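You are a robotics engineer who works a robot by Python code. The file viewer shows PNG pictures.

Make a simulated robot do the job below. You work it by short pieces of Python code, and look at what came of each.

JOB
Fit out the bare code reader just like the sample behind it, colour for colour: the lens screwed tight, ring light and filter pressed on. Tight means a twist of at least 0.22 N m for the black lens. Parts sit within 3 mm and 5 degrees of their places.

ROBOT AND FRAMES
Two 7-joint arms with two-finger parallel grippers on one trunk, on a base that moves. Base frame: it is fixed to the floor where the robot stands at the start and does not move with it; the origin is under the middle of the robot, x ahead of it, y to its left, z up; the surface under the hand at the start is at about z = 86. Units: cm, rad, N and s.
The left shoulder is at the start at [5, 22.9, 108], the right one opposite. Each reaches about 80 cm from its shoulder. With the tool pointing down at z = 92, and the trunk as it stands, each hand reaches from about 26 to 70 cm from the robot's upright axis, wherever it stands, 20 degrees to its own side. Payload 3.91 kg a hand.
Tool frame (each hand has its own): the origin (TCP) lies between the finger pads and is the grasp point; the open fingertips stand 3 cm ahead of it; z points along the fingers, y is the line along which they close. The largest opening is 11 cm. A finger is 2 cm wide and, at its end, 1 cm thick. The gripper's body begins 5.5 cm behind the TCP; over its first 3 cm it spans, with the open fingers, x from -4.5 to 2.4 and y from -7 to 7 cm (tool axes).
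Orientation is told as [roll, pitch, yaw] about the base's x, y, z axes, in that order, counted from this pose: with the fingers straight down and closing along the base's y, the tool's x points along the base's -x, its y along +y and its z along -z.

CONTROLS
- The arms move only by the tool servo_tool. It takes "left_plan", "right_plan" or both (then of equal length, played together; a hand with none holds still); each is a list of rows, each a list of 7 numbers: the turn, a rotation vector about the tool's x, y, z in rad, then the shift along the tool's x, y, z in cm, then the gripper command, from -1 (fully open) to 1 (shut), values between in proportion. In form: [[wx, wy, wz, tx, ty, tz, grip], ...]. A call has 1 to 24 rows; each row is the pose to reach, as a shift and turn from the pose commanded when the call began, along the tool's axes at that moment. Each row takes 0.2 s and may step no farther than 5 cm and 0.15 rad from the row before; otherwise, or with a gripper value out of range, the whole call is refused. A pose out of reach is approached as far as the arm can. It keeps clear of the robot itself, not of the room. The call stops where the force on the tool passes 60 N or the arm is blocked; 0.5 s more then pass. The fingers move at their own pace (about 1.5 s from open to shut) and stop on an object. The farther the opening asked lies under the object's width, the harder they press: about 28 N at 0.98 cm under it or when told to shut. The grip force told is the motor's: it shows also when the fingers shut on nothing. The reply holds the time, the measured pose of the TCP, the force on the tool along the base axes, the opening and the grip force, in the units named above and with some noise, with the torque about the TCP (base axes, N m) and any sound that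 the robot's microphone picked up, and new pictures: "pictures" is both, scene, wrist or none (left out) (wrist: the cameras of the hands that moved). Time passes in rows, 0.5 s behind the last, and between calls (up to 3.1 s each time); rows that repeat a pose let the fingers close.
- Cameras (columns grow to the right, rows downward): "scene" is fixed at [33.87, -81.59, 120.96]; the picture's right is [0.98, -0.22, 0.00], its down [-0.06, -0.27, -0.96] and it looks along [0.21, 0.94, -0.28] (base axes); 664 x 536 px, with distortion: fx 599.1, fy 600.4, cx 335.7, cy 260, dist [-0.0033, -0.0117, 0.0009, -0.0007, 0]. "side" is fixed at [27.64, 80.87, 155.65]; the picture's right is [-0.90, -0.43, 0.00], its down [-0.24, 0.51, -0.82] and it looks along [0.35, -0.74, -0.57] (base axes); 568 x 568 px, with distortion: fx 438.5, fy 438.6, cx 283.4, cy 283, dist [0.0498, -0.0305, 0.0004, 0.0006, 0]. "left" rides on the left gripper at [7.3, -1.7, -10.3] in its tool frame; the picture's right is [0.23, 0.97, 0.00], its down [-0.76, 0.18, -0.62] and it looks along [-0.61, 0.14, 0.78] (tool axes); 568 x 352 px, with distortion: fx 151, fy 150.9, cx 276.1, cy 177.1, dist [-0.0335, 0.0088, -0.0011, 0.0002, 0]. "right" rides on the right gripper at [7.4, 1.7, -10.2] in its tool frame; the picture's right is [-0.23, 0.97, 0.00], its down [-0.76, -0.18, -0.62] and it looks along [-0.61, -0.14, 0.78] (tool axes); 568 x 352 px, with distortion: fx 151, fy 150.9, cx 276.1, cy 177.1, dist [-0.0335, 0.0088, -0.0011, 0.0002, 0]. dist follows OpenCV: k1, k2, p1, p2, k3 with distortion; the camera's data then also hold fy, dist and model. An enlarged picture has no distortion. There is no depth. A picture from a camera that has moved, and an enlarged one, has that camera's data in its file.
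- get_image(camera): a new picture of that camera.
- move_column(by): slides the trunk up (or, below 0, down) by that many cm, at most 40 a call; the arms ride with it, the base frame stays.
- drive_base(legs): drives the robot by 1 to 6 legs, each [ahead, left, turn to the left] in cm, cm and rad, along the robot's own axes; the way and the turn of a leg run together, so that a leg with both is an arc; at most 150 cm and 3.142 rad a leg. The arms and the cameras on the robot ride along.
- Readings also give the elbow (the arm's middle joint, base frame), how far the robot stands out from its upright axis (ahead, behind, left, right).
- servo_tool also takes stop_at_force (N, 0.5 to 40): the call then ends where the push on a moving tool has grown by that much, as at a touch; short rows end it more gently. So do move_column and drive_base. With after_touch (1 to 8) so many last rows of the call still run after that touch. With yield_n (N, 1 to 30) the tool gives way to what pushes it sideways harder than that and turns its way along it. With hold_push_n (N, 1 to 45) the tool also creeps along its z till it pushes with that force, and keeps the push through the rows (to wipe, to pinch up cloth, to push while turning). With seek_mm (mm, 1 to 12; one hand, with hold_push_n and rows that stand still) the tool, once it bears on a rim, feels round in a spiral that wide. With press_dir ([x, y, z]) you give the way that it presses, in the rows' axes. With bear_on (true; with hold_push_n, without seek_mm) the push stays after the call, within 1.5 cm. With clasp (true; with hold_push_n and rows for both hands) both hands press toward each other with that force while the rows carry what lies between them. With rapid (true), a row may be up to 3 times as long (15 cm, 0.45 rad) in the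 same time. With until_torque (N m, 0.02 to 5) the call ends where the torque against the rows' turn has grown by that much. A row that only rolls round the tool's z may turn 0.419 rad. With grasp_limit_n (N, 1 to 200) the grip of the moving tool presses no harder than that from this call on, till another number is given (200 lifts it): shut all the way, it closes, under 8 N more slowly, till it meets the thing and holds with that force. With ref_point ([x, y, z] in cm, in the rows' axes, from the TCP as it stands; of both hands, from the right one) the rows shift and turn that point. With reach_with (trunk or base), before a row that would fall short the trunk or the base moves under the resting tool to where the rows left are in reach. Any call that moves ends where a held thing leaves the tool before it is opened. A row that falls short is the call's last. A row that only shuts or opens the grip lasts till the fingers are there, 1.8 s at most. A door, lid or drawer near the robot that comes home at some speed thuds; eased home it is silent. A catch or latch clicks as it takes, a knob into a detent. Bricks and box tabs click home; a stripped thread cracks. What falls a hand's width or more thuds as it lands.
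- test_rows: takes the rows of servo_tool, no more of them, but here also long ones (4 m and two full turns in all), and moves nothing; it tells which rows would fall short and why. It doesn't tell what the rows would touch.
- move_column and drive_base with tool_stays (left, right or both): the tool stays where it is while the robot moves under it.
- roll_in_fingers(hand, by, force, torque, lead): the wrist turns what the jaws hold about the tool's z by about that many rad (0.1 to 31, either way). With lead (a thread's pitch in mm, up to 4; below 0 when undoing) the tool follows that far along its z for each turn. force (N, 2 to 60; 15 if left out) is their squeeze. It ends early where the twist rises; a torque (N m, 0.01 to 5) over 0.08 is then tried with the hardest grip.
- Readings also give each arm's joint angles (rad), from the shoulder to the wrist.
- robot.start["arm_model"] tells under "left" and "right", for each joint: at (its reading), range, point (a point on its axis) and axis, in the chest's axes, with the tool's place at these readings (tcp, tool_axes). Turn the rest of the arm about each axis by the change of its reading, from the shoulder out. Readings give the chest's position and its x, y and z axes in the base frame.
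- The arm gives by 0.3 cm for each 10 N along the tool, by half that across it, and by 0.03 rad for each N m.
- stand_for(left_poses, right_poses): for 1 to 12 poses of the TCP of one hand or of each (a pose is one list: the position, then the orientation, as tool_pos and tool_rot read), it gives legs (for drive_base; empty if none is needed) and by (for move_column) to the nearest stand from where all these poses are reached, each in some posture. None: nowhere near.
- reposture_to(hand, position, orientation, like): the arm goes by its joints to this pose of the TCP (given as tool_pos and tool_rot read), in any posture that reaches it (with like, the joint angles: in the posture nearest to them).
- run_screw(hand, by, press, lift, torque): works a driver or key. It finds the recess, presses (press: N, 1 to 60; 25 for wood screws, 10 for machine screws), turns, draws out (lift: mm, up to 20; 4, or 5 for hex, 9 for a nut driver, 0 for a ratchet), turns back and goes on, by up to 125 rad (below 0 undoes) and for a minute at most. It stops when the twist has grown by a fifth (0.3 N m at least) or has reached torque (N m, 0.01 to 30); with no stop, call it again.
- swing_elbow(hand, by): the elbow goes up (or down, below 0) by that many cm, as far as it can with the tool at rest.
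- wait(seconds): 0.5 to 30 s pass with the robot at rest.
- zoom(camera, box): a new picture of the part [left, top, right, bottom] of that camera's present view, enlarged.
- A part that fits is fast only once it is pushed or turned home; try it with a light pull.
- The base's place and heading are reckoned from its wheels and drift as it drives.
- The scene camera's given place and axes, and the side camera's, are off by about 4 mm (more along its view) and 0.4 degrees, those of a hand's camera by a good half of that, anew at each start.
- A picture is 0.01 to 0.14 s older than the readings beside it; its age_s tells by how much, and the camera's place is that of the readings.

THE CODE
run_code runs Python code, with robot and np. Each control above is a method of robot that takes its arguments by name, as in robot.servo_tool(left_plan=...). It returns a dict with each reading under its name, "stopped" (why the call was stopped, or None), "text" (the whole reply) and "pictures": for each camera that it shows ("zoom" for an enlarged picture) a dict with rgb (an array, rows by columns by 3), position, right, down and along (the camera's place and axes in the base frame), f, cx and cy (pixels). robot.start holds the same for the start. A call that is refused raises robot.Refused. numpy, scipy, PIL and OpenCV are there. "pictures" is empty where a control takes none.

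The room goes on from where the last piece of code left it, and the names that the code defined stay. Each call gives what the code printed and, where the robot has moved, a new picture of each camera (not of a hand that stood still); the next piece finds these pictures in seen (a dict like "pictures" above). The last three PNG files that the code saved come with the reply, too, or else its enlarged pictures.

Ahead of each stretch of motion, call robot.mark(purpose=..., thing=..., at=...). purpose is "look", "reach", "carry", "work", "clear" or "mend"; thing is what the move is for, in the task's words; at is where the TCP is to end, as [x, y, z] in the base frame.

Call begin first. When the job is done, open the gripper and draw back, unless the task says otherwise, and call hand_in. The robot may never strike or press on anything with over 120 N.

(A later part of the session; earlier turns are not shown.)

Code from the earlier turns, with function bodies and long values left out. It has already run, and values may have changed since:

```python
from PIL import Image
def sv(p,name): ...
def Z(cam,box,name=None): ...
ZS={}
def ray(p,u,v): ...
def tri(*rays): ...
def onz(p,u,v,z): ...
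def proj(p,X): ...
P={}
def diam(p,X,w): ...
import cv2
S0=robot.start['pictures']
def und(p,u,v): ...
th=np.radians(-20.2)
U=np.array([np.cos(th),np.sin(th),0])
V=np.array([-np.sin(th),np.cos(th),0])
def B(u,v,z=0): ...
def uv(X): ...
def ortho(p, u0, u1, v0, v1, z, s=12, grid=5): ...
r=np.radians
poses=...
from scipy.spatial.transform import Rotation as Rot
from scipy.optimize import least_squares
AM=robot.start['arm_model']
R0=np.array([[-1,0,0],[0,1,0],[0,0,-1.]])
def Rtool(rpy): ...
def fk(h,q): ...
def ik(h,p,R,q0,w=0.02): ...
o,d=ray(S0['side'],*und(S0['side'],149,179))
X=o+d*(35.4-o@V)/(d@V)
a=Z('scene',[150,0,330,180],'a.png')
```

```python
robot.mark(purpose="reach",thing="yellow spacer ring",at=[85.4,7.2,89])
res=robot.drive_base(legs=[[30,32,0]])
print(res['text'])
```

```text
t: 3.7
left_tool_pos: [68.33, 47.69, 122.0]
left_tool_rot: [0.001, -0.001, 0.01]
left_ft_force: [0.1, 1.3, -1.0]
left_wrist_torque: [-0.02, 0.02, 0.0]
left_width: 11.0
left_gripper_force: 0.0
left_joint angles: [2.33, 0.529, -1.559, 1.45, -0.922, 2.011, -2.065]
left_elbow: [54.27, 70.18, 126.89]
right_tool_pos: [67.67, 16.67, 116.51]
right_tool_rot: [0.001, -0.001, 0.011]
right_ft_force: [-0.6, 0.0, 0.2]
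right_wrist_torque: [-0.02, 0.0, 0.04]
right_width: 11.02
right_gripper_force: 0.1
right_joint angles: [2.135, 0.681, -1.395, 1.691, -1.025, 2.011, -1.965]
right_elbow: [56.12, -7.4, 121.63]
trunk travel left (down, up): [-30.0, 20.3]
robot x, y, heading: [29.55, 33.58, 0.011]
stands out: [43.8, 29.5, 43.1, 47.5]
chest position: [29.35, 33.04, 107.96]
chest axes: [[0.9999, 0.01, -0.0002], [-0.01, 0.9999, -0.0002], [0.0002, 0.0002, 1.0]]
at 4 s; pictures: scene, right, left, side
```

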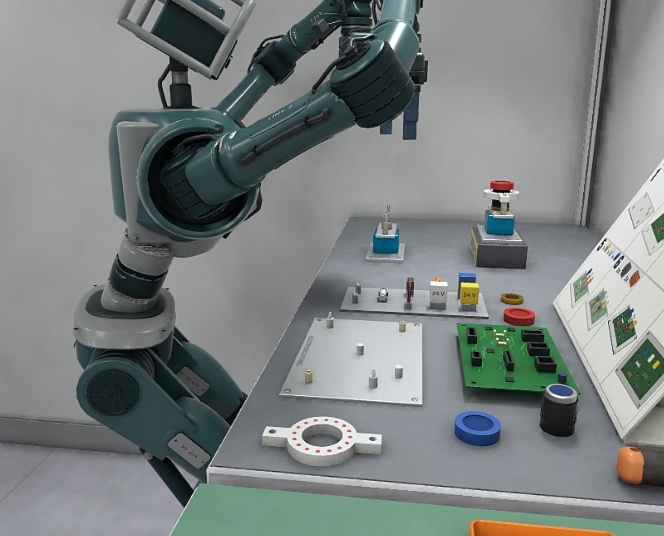

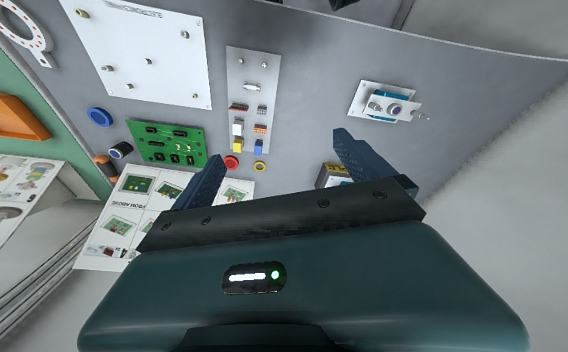

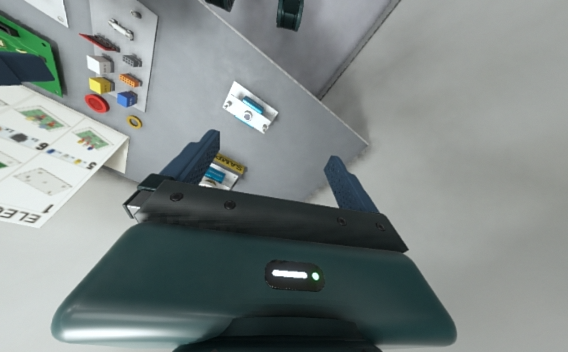

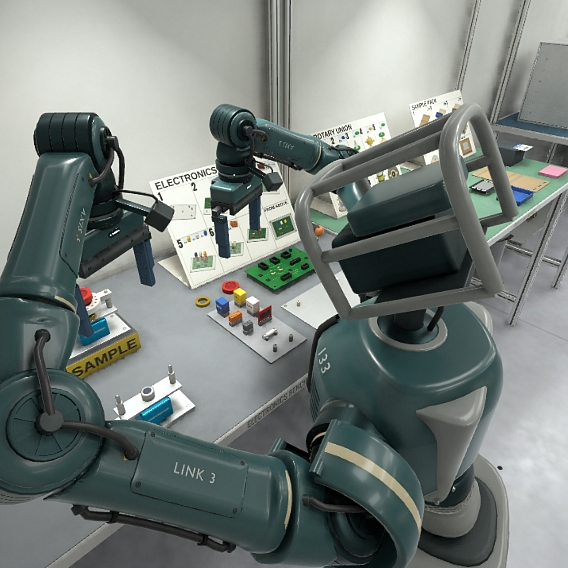

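```python
ZS['r1_reader']=Z('right',[340,65,440,135],'a.png')
ZS['l1_reader']=Z('left',[205,72,305,140],'b.png')
ZS['r1_sp']=Z('right',[200,120,295,180],'c.png')
for k in ['r1_reader','l1_reader','r1_sp']: print(k,{a:(b if a!='rgb' else b.shape) for a,b in ZS[k].items()})
rr=robot.get_image(camera='right');print(rr['text'])
```

```text
r1_reader {'position': array([ 60.18,  18.44, 126.79]), 'right': array([0.216, 0.976, 0.001]), 'down': array([ 0.764, -0.17 ,  0.623]), 'along': array([ 0.608, -0.134, -0.782]), 'f': 726.8, 'cx': -277.4, 'cy': 555.1, 'age_s': 0.113, 'rgb': (351, 568, 3)}
l1_reader {'position': array([ 61.05,  45.89, 132.29]), 'right': array([-0.236,  0.972,  0.001]), 'down': array([0.76 , 0.185, 0.623]), 'along': array([ 0.605,  0.148, -0.783]), 'f': 758.7, 'cx': 392.3, 'cy': 537.7, 'age_s': 0.129, 'rgb': (351, 568, 3)}
r1_sp {'position': array([ 60.18,  18.44, 126.79]), 'right': array([0.216, 0.976, 0.001]), 'down': array([ 0.764, -0.17 ,  0.623]), 'along': array([ 0.608, -0.134, -0.782]), 'f': 873.1, 'cx': 451.7, 'cy': 333.6, 'age_s': 0.113, 'rgb': (351, 568, 3)}
taken
at 4 s; pictures: a.png, b.png, c.png
```

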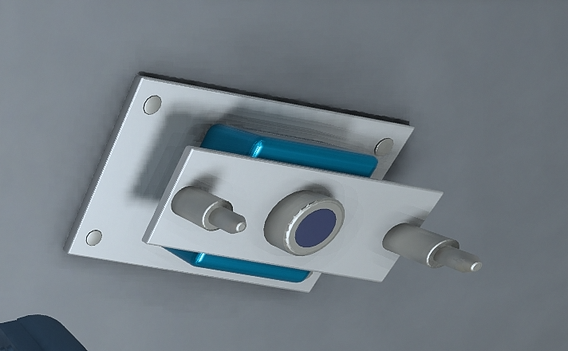

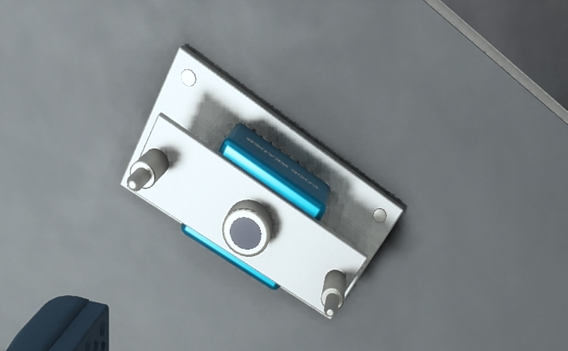

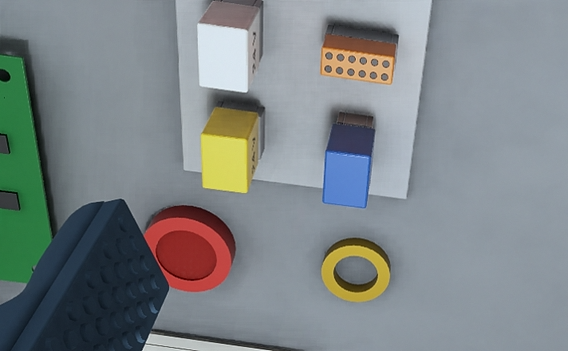

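```python
a=ZS['r1_reader'];b=ZS['l1_reader']
for n,pa,pb in [('boss',(315.5,228.5),(245,234)),('pin -v',(241,226),(133,185)),('pin +v',(477,266),(329,314)),('rivet -u-v',(152.5,104.5),(188.5,77.5)),('rivet -u+v',(384,147),(379,215.5)),('plate c',(187,146),(161,113)),('plate c2',(444,191),(367,257))]:
    X,e=tri(ray(a,*pa),ray(b,*pb));print(n,X,uv(X),np.round(e,2))
print(onz(ZS['r1_sp'],355,273,86.6),onz(ZS['r1_sp'],186,255,87.1))
ZS['r1_fing']=Z('right',[170,100,400,242],'a.png')
ZS['r1_lens']=Z('right',[70,90,170,170],'b.png')
ZS['r1_ring']=Z('right',[0,0,110,80],'c.png')
```

```text
boss [74.026 41.589 93.544] [55.113 64.592 93.544] [0.02 0.02]
pin -v [72.182 36.815 96.23 ] [55.03  59.475 96.23 ] [0.03 0.03]
pin +v [75.82  46.356 96.477] [55.15  69.685 96.477] [0.06 0.06]
rivet -u-v [69.115 37.116 87.055] [52.048 58.699 87.055] [0.01 0.01]
rivet -u+v [73.335 48.148 87.258] [52.199 70.509 87.258] [0.02 0.02]
plate c [70.116 36.781 91.328] [53.103 58.73  91.328] [0.03 0.03]
plate c2 [74.224 47.771 91.948] [53.163 70.462 91.948] [0.02 0.02]
[86.038  7.238 86.6  ] [82.596 -1.229 87.1  ]
at 4 s; pictures: a.png, b.png, c.png
```

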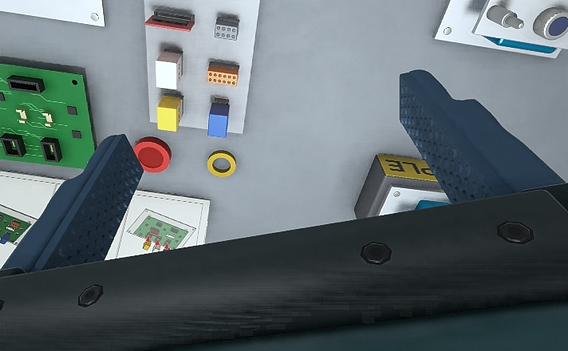

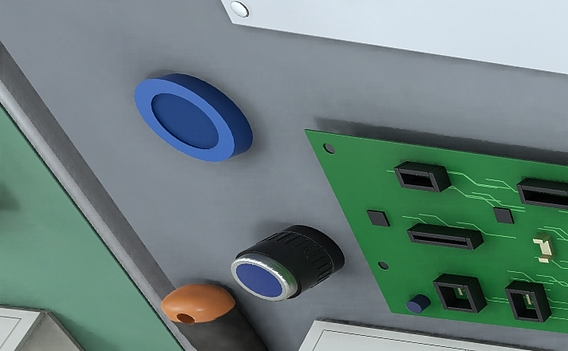

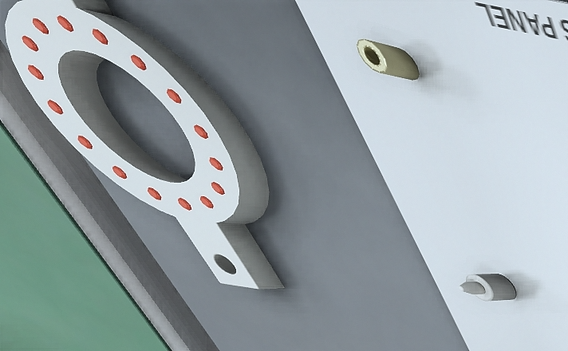

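```python
from scipy.interpolate import CubicSpline, PchipInterpolator
ST={'last':res}
def cur(h):
    l=ST['last'];return np.array(l[h+'_tool_pos'],float),Rtool(l[h+'_tool_rot'])
def G(w): return float(np.clip(1-2*w/11,-1,1))
def yawof(R): return Rot.from_matrix(R@R0.T).as_euler('xyz')[2]
def mkrows(h,wps,yaw1=None,g0=None,g1=None,n=None,vmax=4.2,wmax=0.135,start=None,ys=(0,1),gs=(0,0.7),ease=True):
    """smooth path through wps; yaw1 is the end yaw (unwrapped against the start yaw)"""
    p0,Rc=cur(h) if start is None else start
    pts=np.array([p0]+[np.array(w,float) for w in wps])
    seg=np.linalg.norm(np.diff(pts,axis=0),axis=1);s=np.r_[0,np.cumsum(np.maximum(seg,1e-6))];L=s[-1]
    f=PchipInterpolator(s/L,pts,axis=0)
    e0=Rot.from_matrix(Rc@R0.T).as_euler('xyz')
    if yaw1 is None: yaw1=e0[2]
    dy=(yaw1-e0[2]+np.pi)%(2*np.pi)-np.pi
    def build(n):
        t=np.arange(1,n+1)/n
        if ease:
            k=min(0.25,3.0/n) if n>3 else 0.25
            tt=np.linspace(0,1,401);vv=np.minimum(1,np.minimum(tt,1-tt)/k+0.05);c=np.r_[0,np.cumsum((vv[1:]+vv[:-1])/2)];c/=c[-1]
            a=np.interp(t,tt,c)
        else: a=t
        rows=[];pp=p0;RR=Rc;ok=True
        for ai,ti in zip(a,t):
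            p=f(ai);b=np.clip((ai-ys[0])/(ys[1]-ys[0]),0,1)
            R=Rtool([e0[0]*(1-ai),e0[1]*(1-ai),e0[2]+dy*b])
            if np.linalg.norm(p-pp)>vmax or Rot.from_matrix(RR.T@R).magnitude()>wmax: ok=False
            pp=p;RR=R
            g=g0 if g1 is None else g0+(g1-g0)*np.clip((ti-gs[0])/(gs[1]-gs[0]),0,1)
            rows.append([*Rot.from_matrix(Rc.T@R).as_rotvec(),*(Rc.T@(p-p0)),float(g)])
        return [[float(x) for x in r_] for r_ in rows],ok
    if n: return build(n)[0]
    for n in range(2,25):
        rows,ok=build(n)
        if ok: return rows
    raise Exception('too long')
def show(res,h='right'):
    ST['last']=res
    for l in res['text'].split('\n'):
        if not l.startswith('left_' if h=='right' else 'zzz') and not l.startswith(('stands','chest axes','trunk')): print(l)
YA=r(-20);YR=r(-110.3)
rr=mkrows('right',[[83.5,8.5,103],[86.0,7.25,94]],YA,-1,G(6.0),n=14)
ll=mkrows('left',[[61,62,112],[56,69,92]],0.0,-1,n=14)
print(np.array(rr)[[0,6,-1]]);print(np.linalg.norm(np.diff(np.array(ll)[:,3:6],axis=0),axis=1))
print(robot.test_rows(left_plan=ll,right_plan=rr)['text'])
```

```text
[[  0.      0.      0.007  -0.613  -0.327   0.224  -0.907]
 [  0.001   0.      0.18  -12.709  -6.77    8.76   -0.351]
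 [  0.001   0.001   0.36  -18.203  -9.644  22.519  -0.091]]
[2.197 3.449 3.784 3.592 3.362 3.153 3.289 3.483 3.653 3.804 3.463 2.221
 0.887]
every row is in reach
at 4 s; pictures: scene, side
```

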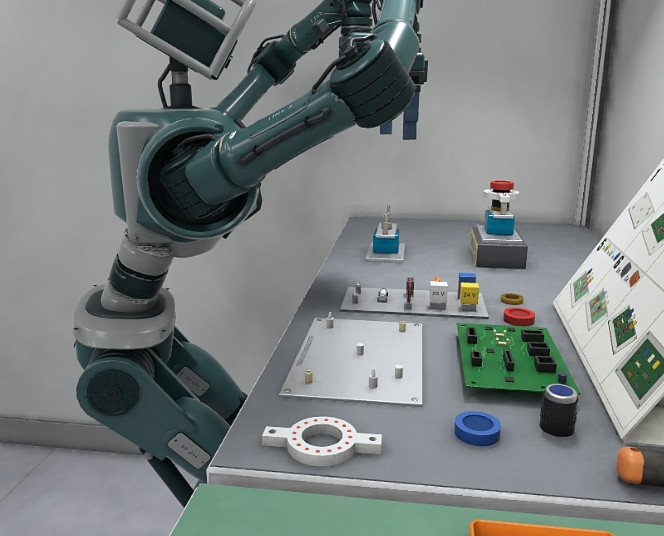

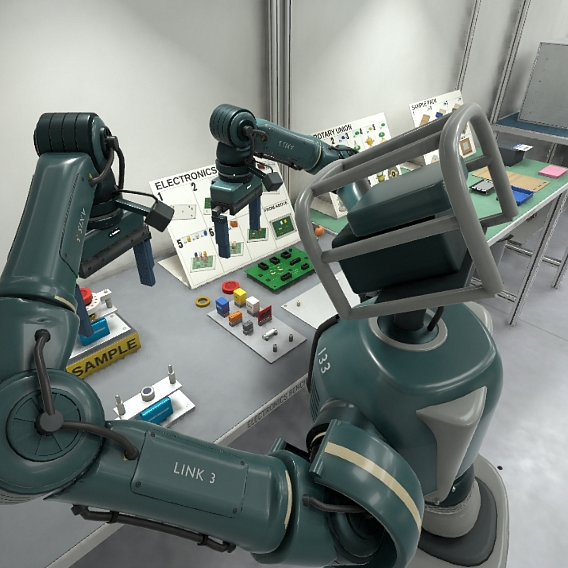

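```python
robot.mark(purpose="reach",thing="yellow spacer ring",at=[86.0,7.25,89.2])
show(robot.servo_tool(left_plan=ll,right_plan=rr),'both')
ZS['r2_sp']=Z('right',[215,110,345,190],'a.png')
ZS['sc2_sp']=Z('scene',[465,235,565,335],'b.png')
ZS['sd2_sp']=Z('side',[160,240,250,330],'c.png')
```

```text
t: 6.9
left_tool_pos: [55.95, 69.05, 91.92]
left_tool_rot: [-0.001, -0.001, 0.0]
left_ft_force: [-0.8, 0.1, 0.5]
left_wrist_torque: [0.0, -0.02, -0.03]
left_width: 11.0
left_gripper_force: 0.1
left_joint angles: [2.21, 1.703, -2.042, 2.412, -1.503, 1.735, -2.419]
left_elbow: [32.26, 87.08, 105.76]
right_tool_pos: [85.97, 7.25, 94.0]
right_tool_rot: [0.0, 0.001, -0.348]
right_ft_force: [0.7, 0.7, 0.6]
right_wrist_torque: [-0.01, -0.02, 0.0]
right_width: 5.99
right_gripper_force: 0.1
right_joint angles: [1.868, 0.663, -1.913, 1.262, -1.3, 1.496, -2.236]
right_elbow: [59.48, -7.05, 114.72]
left joints allow a turn about the tool's z of: [0.524, -5.411]
right joints allow a turn about the tool's z of: [5.411, -0.698]
robot x, y, heading: [29.57, 33.6, 0.011]
chest position: [29.44, 33.16, 107.87]
at 7 s; pictures: scene, right, left, side, a.png, b.png, c.png
```

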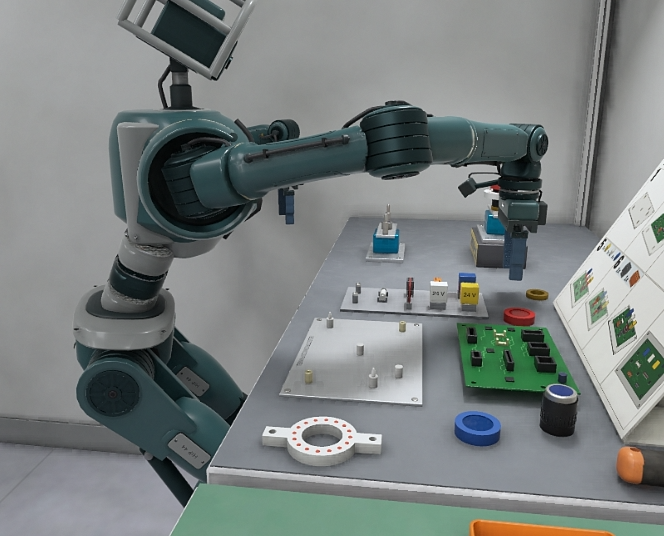

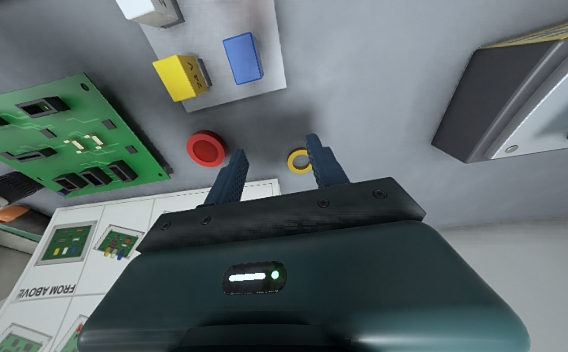

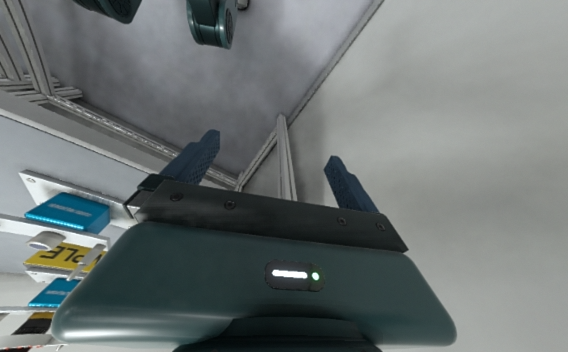

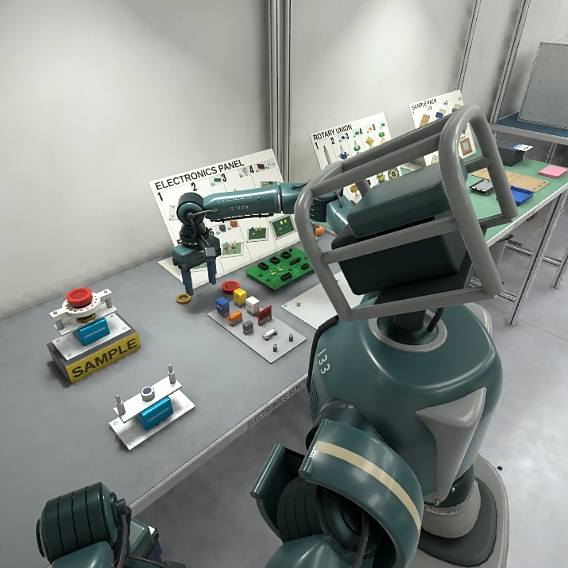

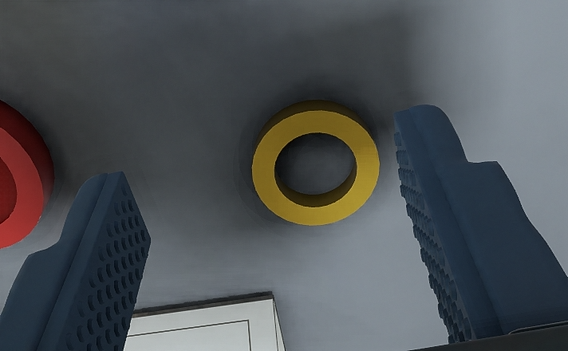

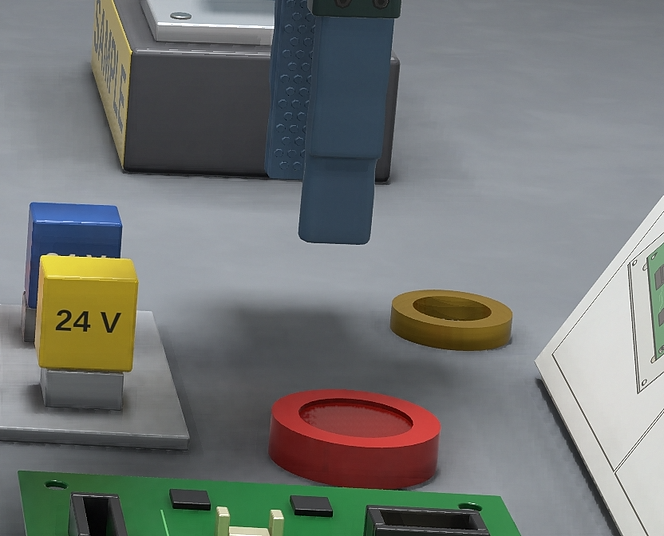

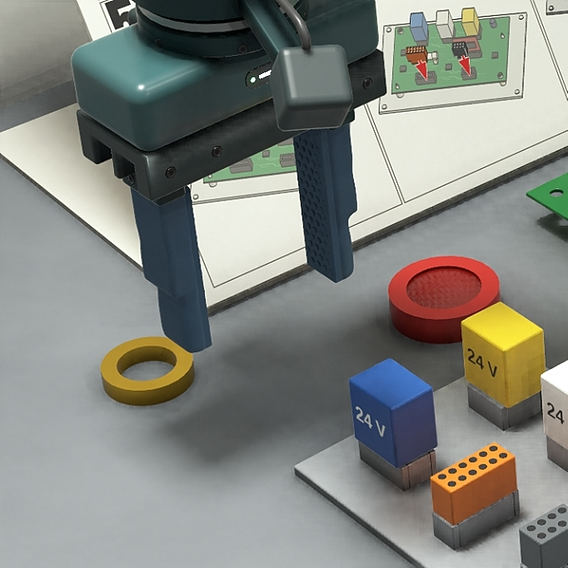

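```python
from scipy import ndimage as ndi
def fit_circle(Q):
    A=np.c_[2*Q[:,0],2*Q[:,1],np.ones(len(Q))];s=np.linalg.lstsq(A,(Q[:,:2]**2).sum(1),rcond=None)[0]
    return s[:2],np.sqrt(s[2]+s[0]**2+s[1]**2)
print('scene/side',tri(ray(ZS['sc2_sp'],452,308),ray(ZS['sd2_sp'],147,362)))
for z in (86.6,86.8,87.0):
    X=onz(ZS['r2_sp'],316,167,z);print(z,X,uv(X))
print('board corner',uv(onz(ZS['r2_sp'],272,293,86.1)))
g=robot.get_image(camera='scene')['pictures']['scene']
d=np.abs(g['rgb'].astype(int)-S0['scene']['rgb'].astype(int)).max(2)
Image.fromarray(np.clip(d*3,0,255).astype(np.uint8)[160:500,230:664]).resize((1085,850)).save('a.png')
ZS['r2_all']=Z('right',[170,100,340,205],'b.png')
ZS['r2_spb']=Z('right',[260,125,355,185],'c.png')
```

```text
scene/side (array([90.785,  8.169, 86.607]), [np.float64(0.3892793799773462), np.float64(0.38927937997733963)])
86.6 [88.096  7.67  86.6  ] [80.029 37.617 86.6  ]
86.8 [87.999  7.712 86.8  ] [79.923 37.624 86.8  ]
87.0 [87.902  7.755 87.   ] [79.818 37.63  87.   ]
board corner [84.827 35.194 86.1  ]
at 7 s; pictures: a.png, b.png, c.png
```

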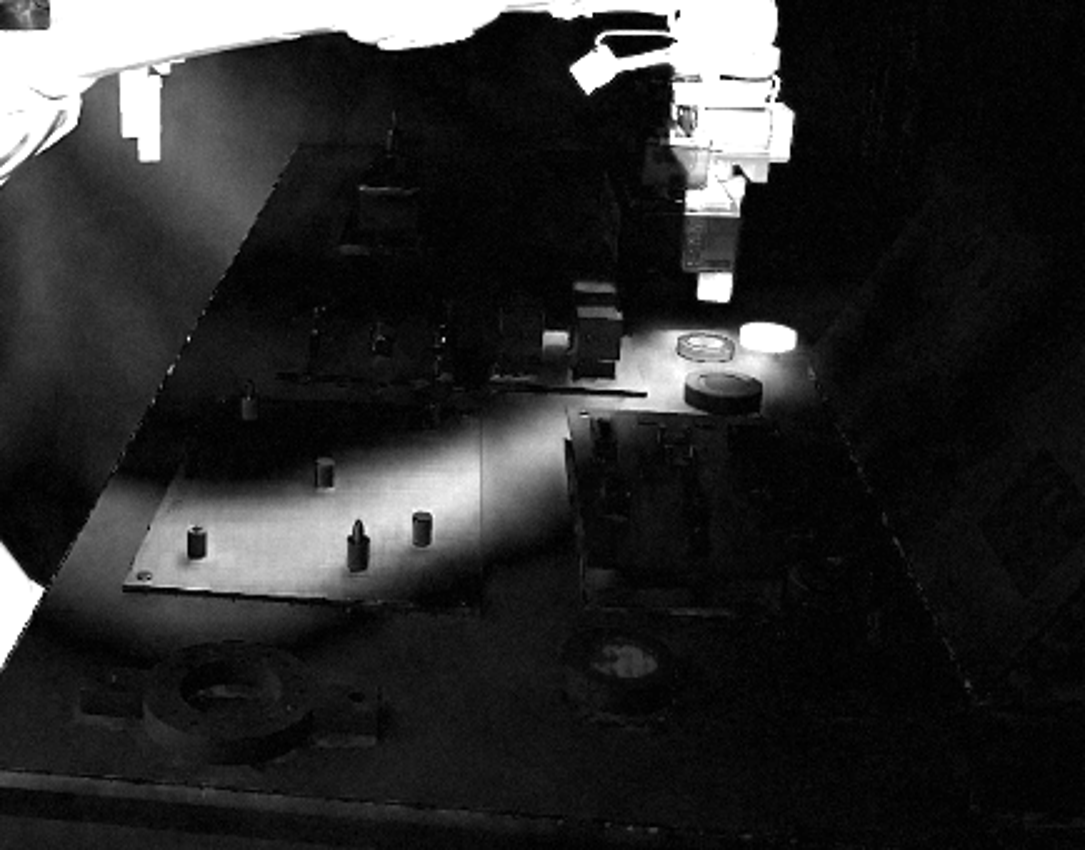

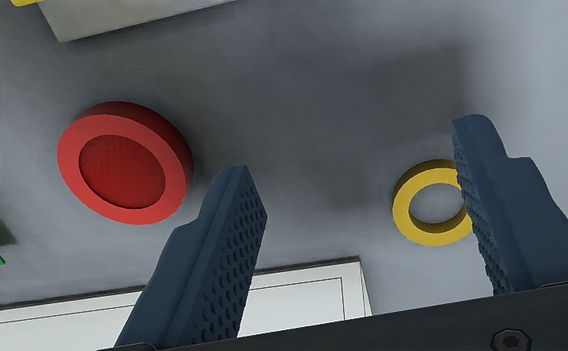

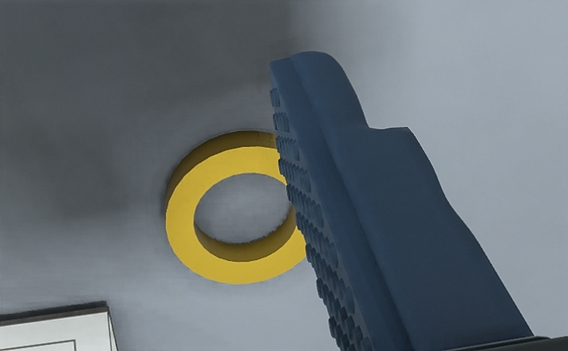

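```python
def subpix_edges(p,C,rad,z,angs,span=0.25,chan=None,sign=0,n=41):
    """edge points near a horizontal circle; returns points on plane z and pixels"""
    im=p['rgb'].astype(float)
    if chan is not None: im=chan(im)[...,None]
    out=[];px=[]
    for a in angs:
        rs=np.linspace(rad-span,rad+span,n)
        X=np.c_[C[0]+rs*np.cos(a),C[1]+rs*np.sin(a),np.full(n,z)]
        q=proj(p,X)
        if q.min()<1 or q[:,0].max()>im.shape[1]-2 or q[:,1].max()>im.shape[0]-2: continue
        prof=np.stack([ndi.map_coordinates(im[...,c],[q[:,1],q[:,0]],order=1) for c in range(im.shape[2])],1)
        g=ndi.gaussian_filter1d(prof,1.2,axis=0,order=1,mode='nearest')
        m=np.linalg.norm(g,axis=1) if sign==0 else sign*g.sum(1)
        i=np.argmax(m[2:-2])+2
        dd=(m[i-1]-m[i+1])/(2*(m[i-1]-2*m[i]+m[i+1])-1e-9)
        rr=rs[i]+np.clip(dd,-1,1)*(rs[1]-rs[0])
        Y=np.array([C[0]+rr*np.cos(a),C[1]+rr*np.sin(a),z]);out.append(Y);px.append(proj(p,Y))
    return np.array(out),np.array(px)
def robust_circle(Q,thr=0.03,it=300):
    rng=np.random.default_rng(0);best=None
    for _ in range(it):
        i=rng.choice(len(Q),3,replace=False)
        try:c,rr=fit_circle(Q[i])
        except: continue
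        m=np.abs(np.linalg.norm(Q[:,:2]-c,axis=1)-rr)<thr
        if best is None or m.sum()>best.sum(): best=m
    c,rr=fit_circle(Q[best]);return c,rr,best
def circ(p,C,rad,z,span=0.25,name=None,angs=None,thr=0.025,**k):
    if angs is None: angs=np.linspace(0,2*np.pi,90,endpoint=False)
    for sp in (span,span*0.6):
        Q,px=subpix_edges(p,C,rad,z,angs,sp,**k)
        C,rad,m=robust_circle(Q,thr)
    if name:
        im=cv2.resize(p['rgb'],None,fx=2,fy=2,interpolation=cv2.INTER_CUBIC)
        for q,mm in zip(px,m): cv2.circle(im,(int(round(q[0]*2+.5)),int(round(q[1]*2+.5))),2,(0,255,0) if mm else (255,0,255),-1)
        Image.fromarray(im).save(name)
    return C,rad,px[m]
p=Z('right',[260,125,355,185])
print(np.abs(p['rgb'].astype(float)-ZS['r2_spb']['rgb']).mean())
X=onz(p,240,214,86.8);print(X,uv(X))
for z in (86.6,86.8,87.0):
    C,rad,px=circ(p,X,1.9,z,name='a.png',span=0.2);print(z,C,rad,len(px))
ZS['r2_f']=Z('right',[160,118,255,178])
X=onz(ZS['r2_all'],121,170,87.3)
for z in (87.0,87.3,87.6):
    C,rad,px=circ(ZS['r2_f'],X,2.4,z,name='b.png',span=0.2);print(z,C,rad,len(px))
    X1=onz(ZS['r1_sp'],186,255,z);print('   far view',circ(ZS['r1_sp'],X1,2.4,z,span=0.2)[:2])
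```

```text
11.364098885812501
[90.741  8.13  86.8  ] [82.353 38.962 86.8  ]
86.6 [91.061  8.137] 1.930606462629443 61
86.8 [90.933  8.194] 1.9222352284523643 67
87.0 [90.805  8.24 ] 1.9054649510813035 65
87.0 [82.552 -1.379] 2.4143188421452613 88
   far view (array([82.682, -1.297]), np.float64(2.405240231232927))
87.3 [82.5   -1.156] 2.37262027164184 87
   far view (array([82.512, -1.149]), np.float64(2.3874500020424625))
87.6 [82.448 -0.933] 2.330736365603929 87
   far view (array([82.343, -0.999]), np.float64(2.3690542891725928))
at 7 s; pictures: a.png, b.png
```

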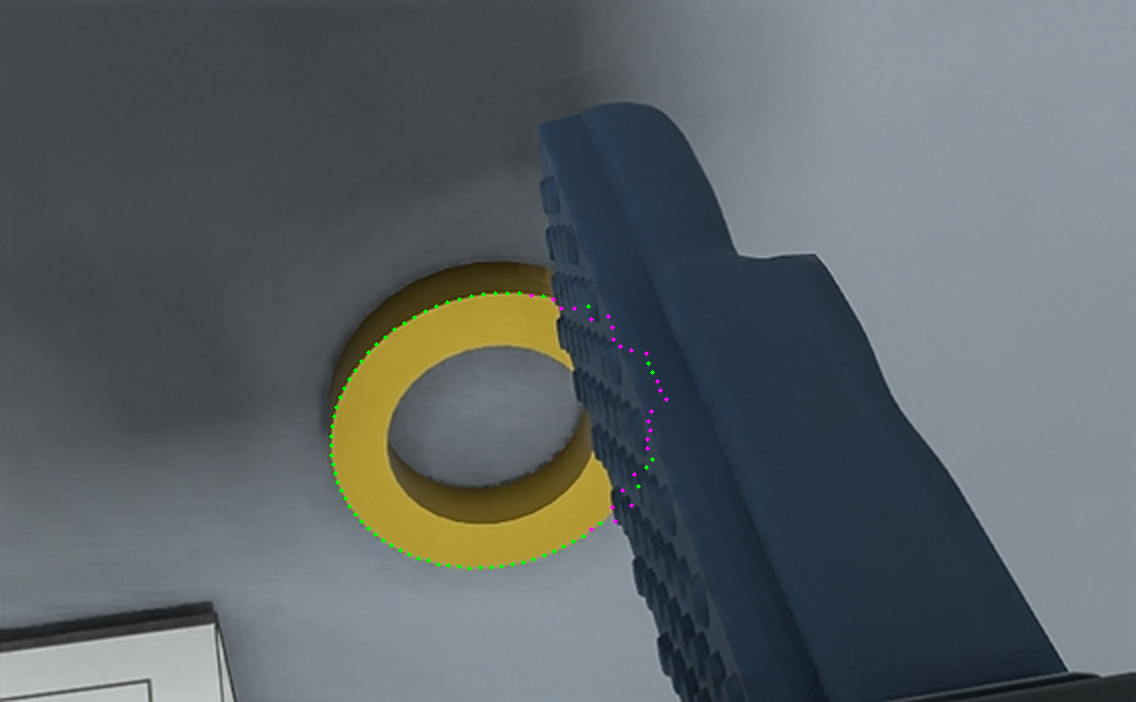

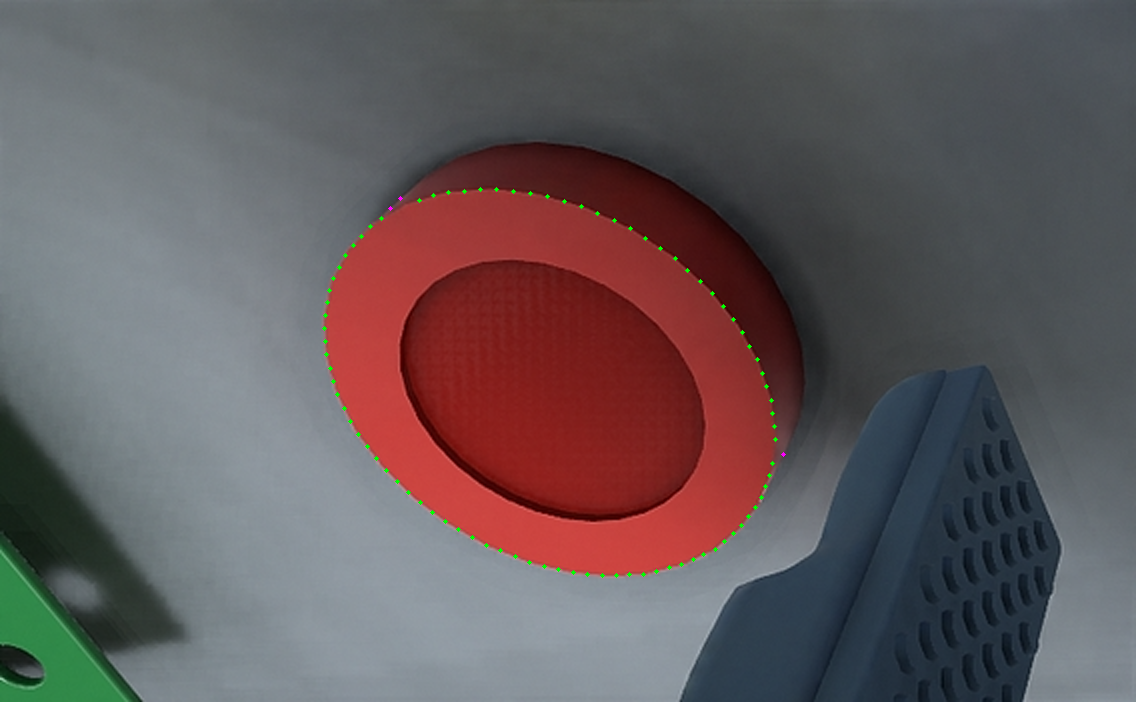

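```python
p0,Rc=cur('right')
def totool(X,pose=None):
    p0,Rc=cur('right') if pose is None else pose
    return Rc.T@(np.array(X)-p0)
ZS['r2_fl']=Z('right',[200,125,270,170],'a.png')
ZS['r2_fr']=Z('right',[280,120,350,165],'b.png')
for k,y in (('r2_fl',-3),('r2_fr',3)):
    print(k,[proj(ZS[k],p0+Rc@np.array([x,y,3])) for x in (1,-1)],ZS[k]['f'])
print(totool(ZS['r2_fl']['position']),Rc.T@ZS['r2_fl']['right'],Rc.T@ZS['r2_fl']['down'],Rc.T@ZS['r2_fl']['along'])
for k in ('r2_fl','r2_fr'):
    im=ZS[k]['rgb'].astype(float);im=np.clip((im/255)**0.6*300,0,255).astype(np.uint8)
    Image.fromarray(im).resize((1136,702),Image.BICUBIC).save('a.png' if k=='r2_fl' else 'b.png')
```

```text
r2_fl [array([356.811, 211.929]), array([408.187, 335.853])] 1163.0
r2_fr [array([201.171, 150.492]), array([218.318, 289.192])] 1163.0
[  7.48    1.737 -10.243] [-0.228  0.974 -0.003] [-0.76  -0.18  -0.624] [-0.608 -0.14   0.781]
at 7 s; pictures: a.png, b.png
```

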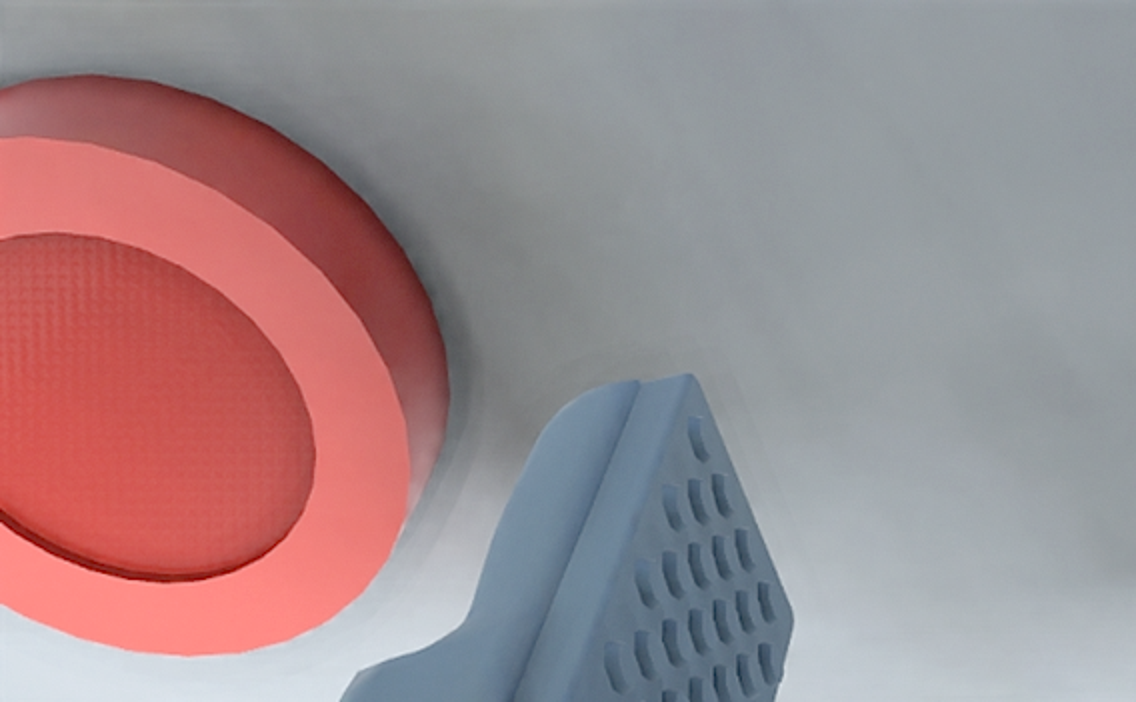

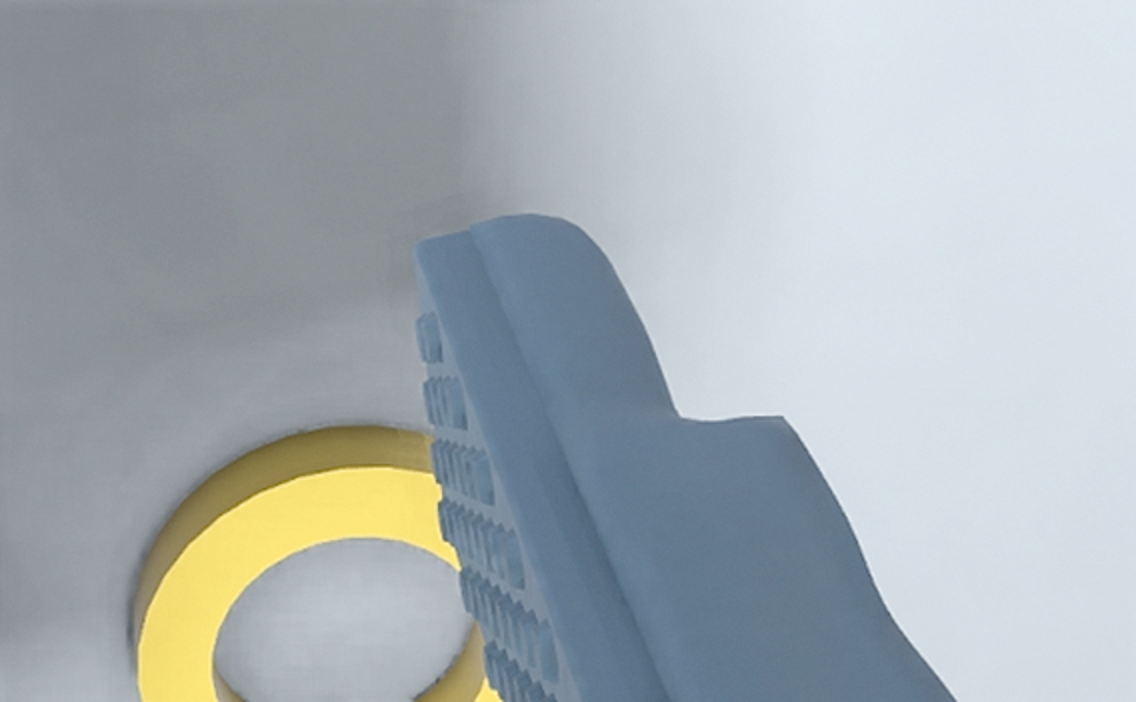

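```python
pose2=cur('right')
def ontool(p,u,v,z,pose=None):
    p0,Rc=cur('right') if pose is None else pose
    o,d=ray(p,u,v);o=Rc.T@(o-p0);d=Rc.T@d
    return o+d*(z-o[2])/d[2]
for z in (3,3.3,3.6):
    print(z,ontool(ZS['r2_fl'],346,186,z),ontool(ZS['r2_fl'],397,308,z),ontool(ZS['r2_fr'],207,120,z))
ZS['sc2_fing']=Z('scene',[480,245,560,310],'a.png')
ZS['sd2_fing']=Z('side',[168,255,238,325],'b.png')
```

```text
3 [ 1.38  -3.001  3.   ] [-0.525 -2.995  3.   ] [1.371 3.111 3.   ]
3.3 [ 1.242 -3.108  3.3  ] [-0.706 -3.103  3.3  ] [1.233 3.142 3.3  ]
3.6 [ 1.104 -3.215  3.6  ] [-0.887 -3.21   3.6  ] [1.094 3.174 3.6  ]
at 7 s; pictures: a.png, b.png
```

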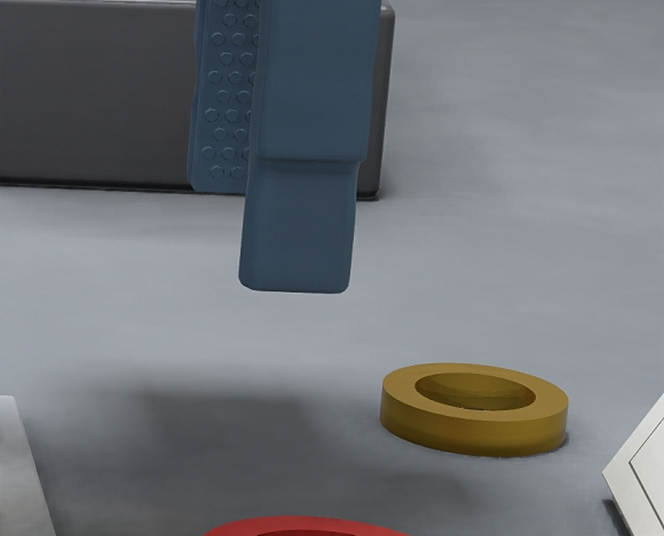

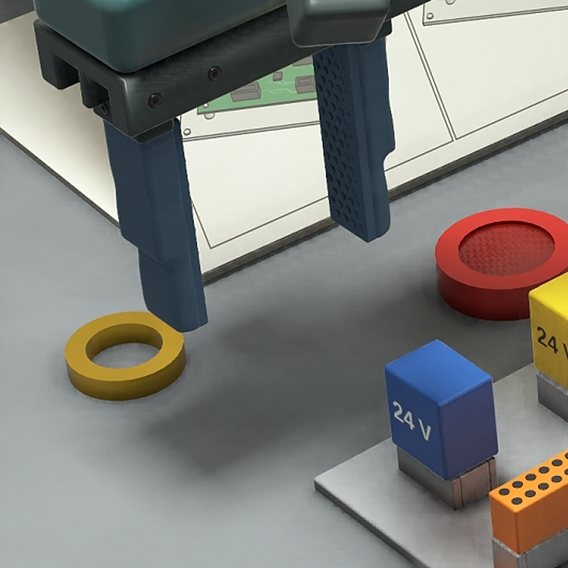

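```python
a=ZS['sc2_fing'];b=ZS['sd2_fing']
Xf,e=tri(ray(a,192,191),ray(b,207,322));print('finger corner',Xf,e,'model',p0+Rc@np.array([0.97,3.08,3]))
Xs,e=tri(ray(a,475,391.5),ray(b,125,345));print('spacer',Xs,e)
off=p0+Rc@np.array([0.97,3.08,3])-Xf
print('offset',off,'spacer corrected',Xs+off,'filter',P['filter']+off)
for k in (a,b):
    print([proj(k,p0+Rc@np.array(q)-off).round(1) for q in ([0.97,3.08,3],[0.97,-3.08,3],[-0.97,-3.08,3],[1,-4,3],[-1,-4,3])])
```

```text
finger corner [85.203 10.642 90.776] [np.float64(0.46993972223215963), np.float64(0.4699397222321582)] model [86.106 10.477 91.001]
spacer [90.772  8.173 86.586] [np.float64(0.3672142379628516), np.float64(0.36721423796283775)]
offset [ 0.902 -0.165  0.225] spacer corrected [91.675  8.008 86.81 ] filter [82.919 -1.472 87.265]
[array([207.8, 175.3]), array([251.5, 261.9]), array([350.5, 265.7]), array([256.9, 275.7]), array([360. , 279.6])]
[array([215.7, 334.7]), array([376.3, 253.4]), array([339.2, 228.8]), array([400. , 242.1]), array([361.7, 216.9])]
at 7 s; pictures: none, as the robot has not moved
```

```python
robot.mark(purpose="reach",thing="yellow spacer ring",at=[91.45,8.05,89.15])
YS=r(-45)
rows=mkrows('right',[[90.6,7.95,92.4],[91.45,8.05,90.3]],YS,G(6.0),G(5.6),n=6,ys=(0,0.9))
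print(robot.test_rows(right_plan=rows)['text'])
show(robot.servo_tool(right_plan=rows))
pose3=cur('right')
ZS['r3_sp']=Z('right',[225,105,335,175],'a.png')
ZS['sc3_sp']=Z('scene',[500,255,570,312],'b.png')
ZS['sd3_sp']=Z('side',[155,268,215,328],'c.png')
```

```text
every row is in reach
t: 8.9
right_tool_pos: [91.28, 8.08, 90.33]
right_tool_rot: [0.0, 0.001, -0.783]
right_ft_force: [-0.1, 0.9, 0.5]
right_wrist_torque: [0.02, 0.01, -0.03]
right_width: 5.68
right_gripper_force: 0.0
right_joint angles: [1.74, 0.461, -1.918, 0.883, -1.279, 1.461, -1.969]
right_elbow: [62.78, -1.55, 111.9]
right joints allow a turn about the tool's z of: [5.061, -1.047]
robot x, y, heading: [29.57, 33.6, 0.011]
chest position: [29.44, 33.17, 107.87]
at 9 s; pictures: scene, right, side, a.png, b.png, c.png
```

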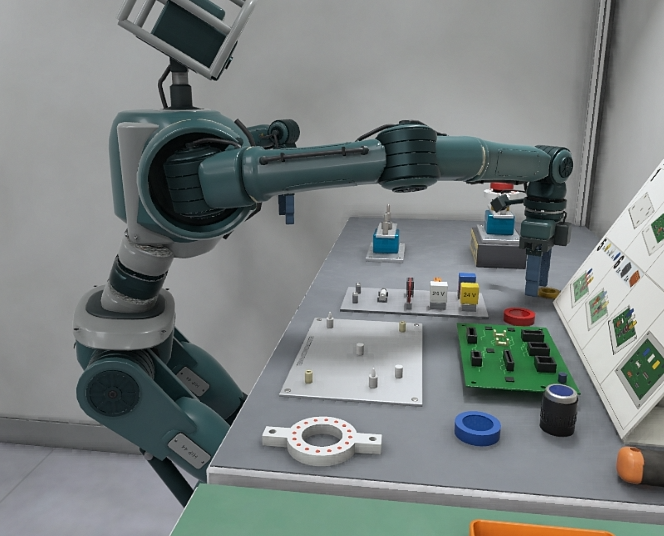

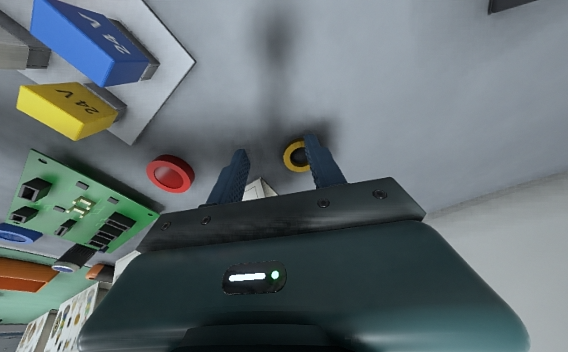

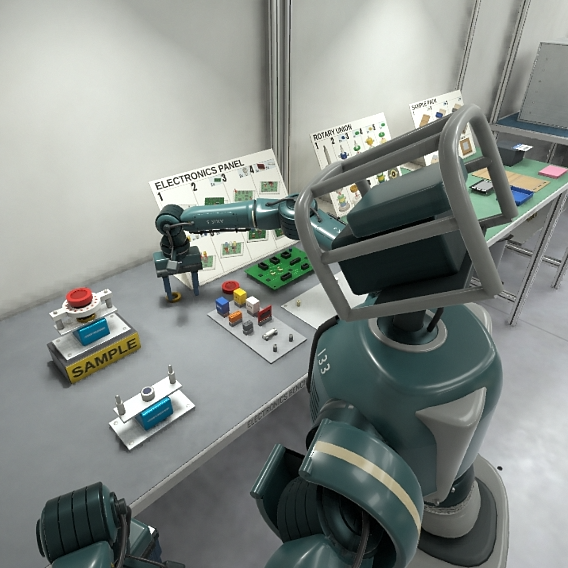

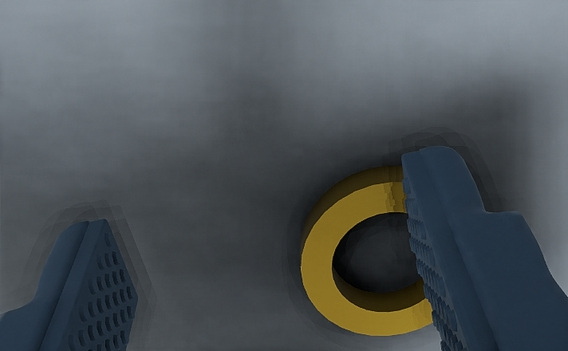

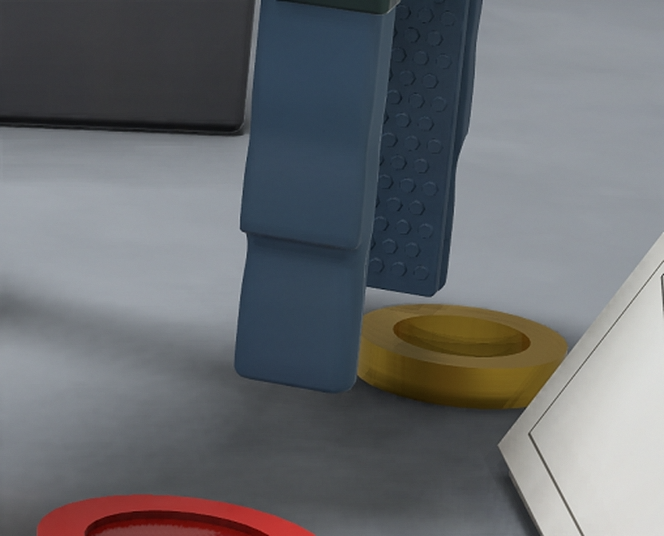

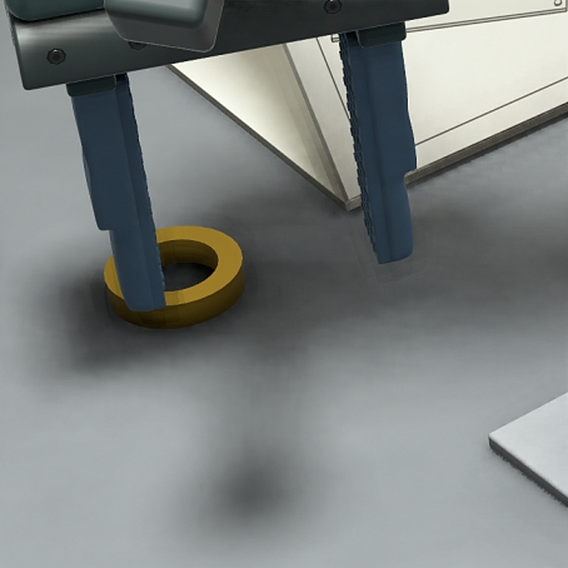

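```python
p=Z('right',[225,105,335,175])
for q in (ZS['r3_sp'],p):
    X=onz(q,386,258,86.8)
    print(circ(q,X,1.92,86.8,span=0.2,name='a.png')[:2],q['age_s'])
X,e=tri(ray(ZS['sc3_sp'],461,336),ray(ZS['sd3_sp'],174,266));print(X,e,X+off,uv(X+off))
ZS['r3_f']=Z('right',[130,140,225,205],'b.png')
X=onz(ZS['r3_f'],200,190,87.3)
print(totool(P['filter']))
ZS['sd3_b']=Z('side',[135,225,235,325],'c.png')
```

```text
(array([93.925,  9.029]), np.float64(1.8735407568465725)) 0.135
(array([93.933,  9.04 ]), np.float64(1.8817871249367235)) 0.135
[93.456  8.811 86.548] [np.float64(0.4328543837675656), np.float64(0.4328543837675531)] [94.358  8.646 86.773] [85.569 40.696 86.773]
[ -0.059 -13.188   3.289]
at 9 s; pictures: a.png, b.png, c.png
```

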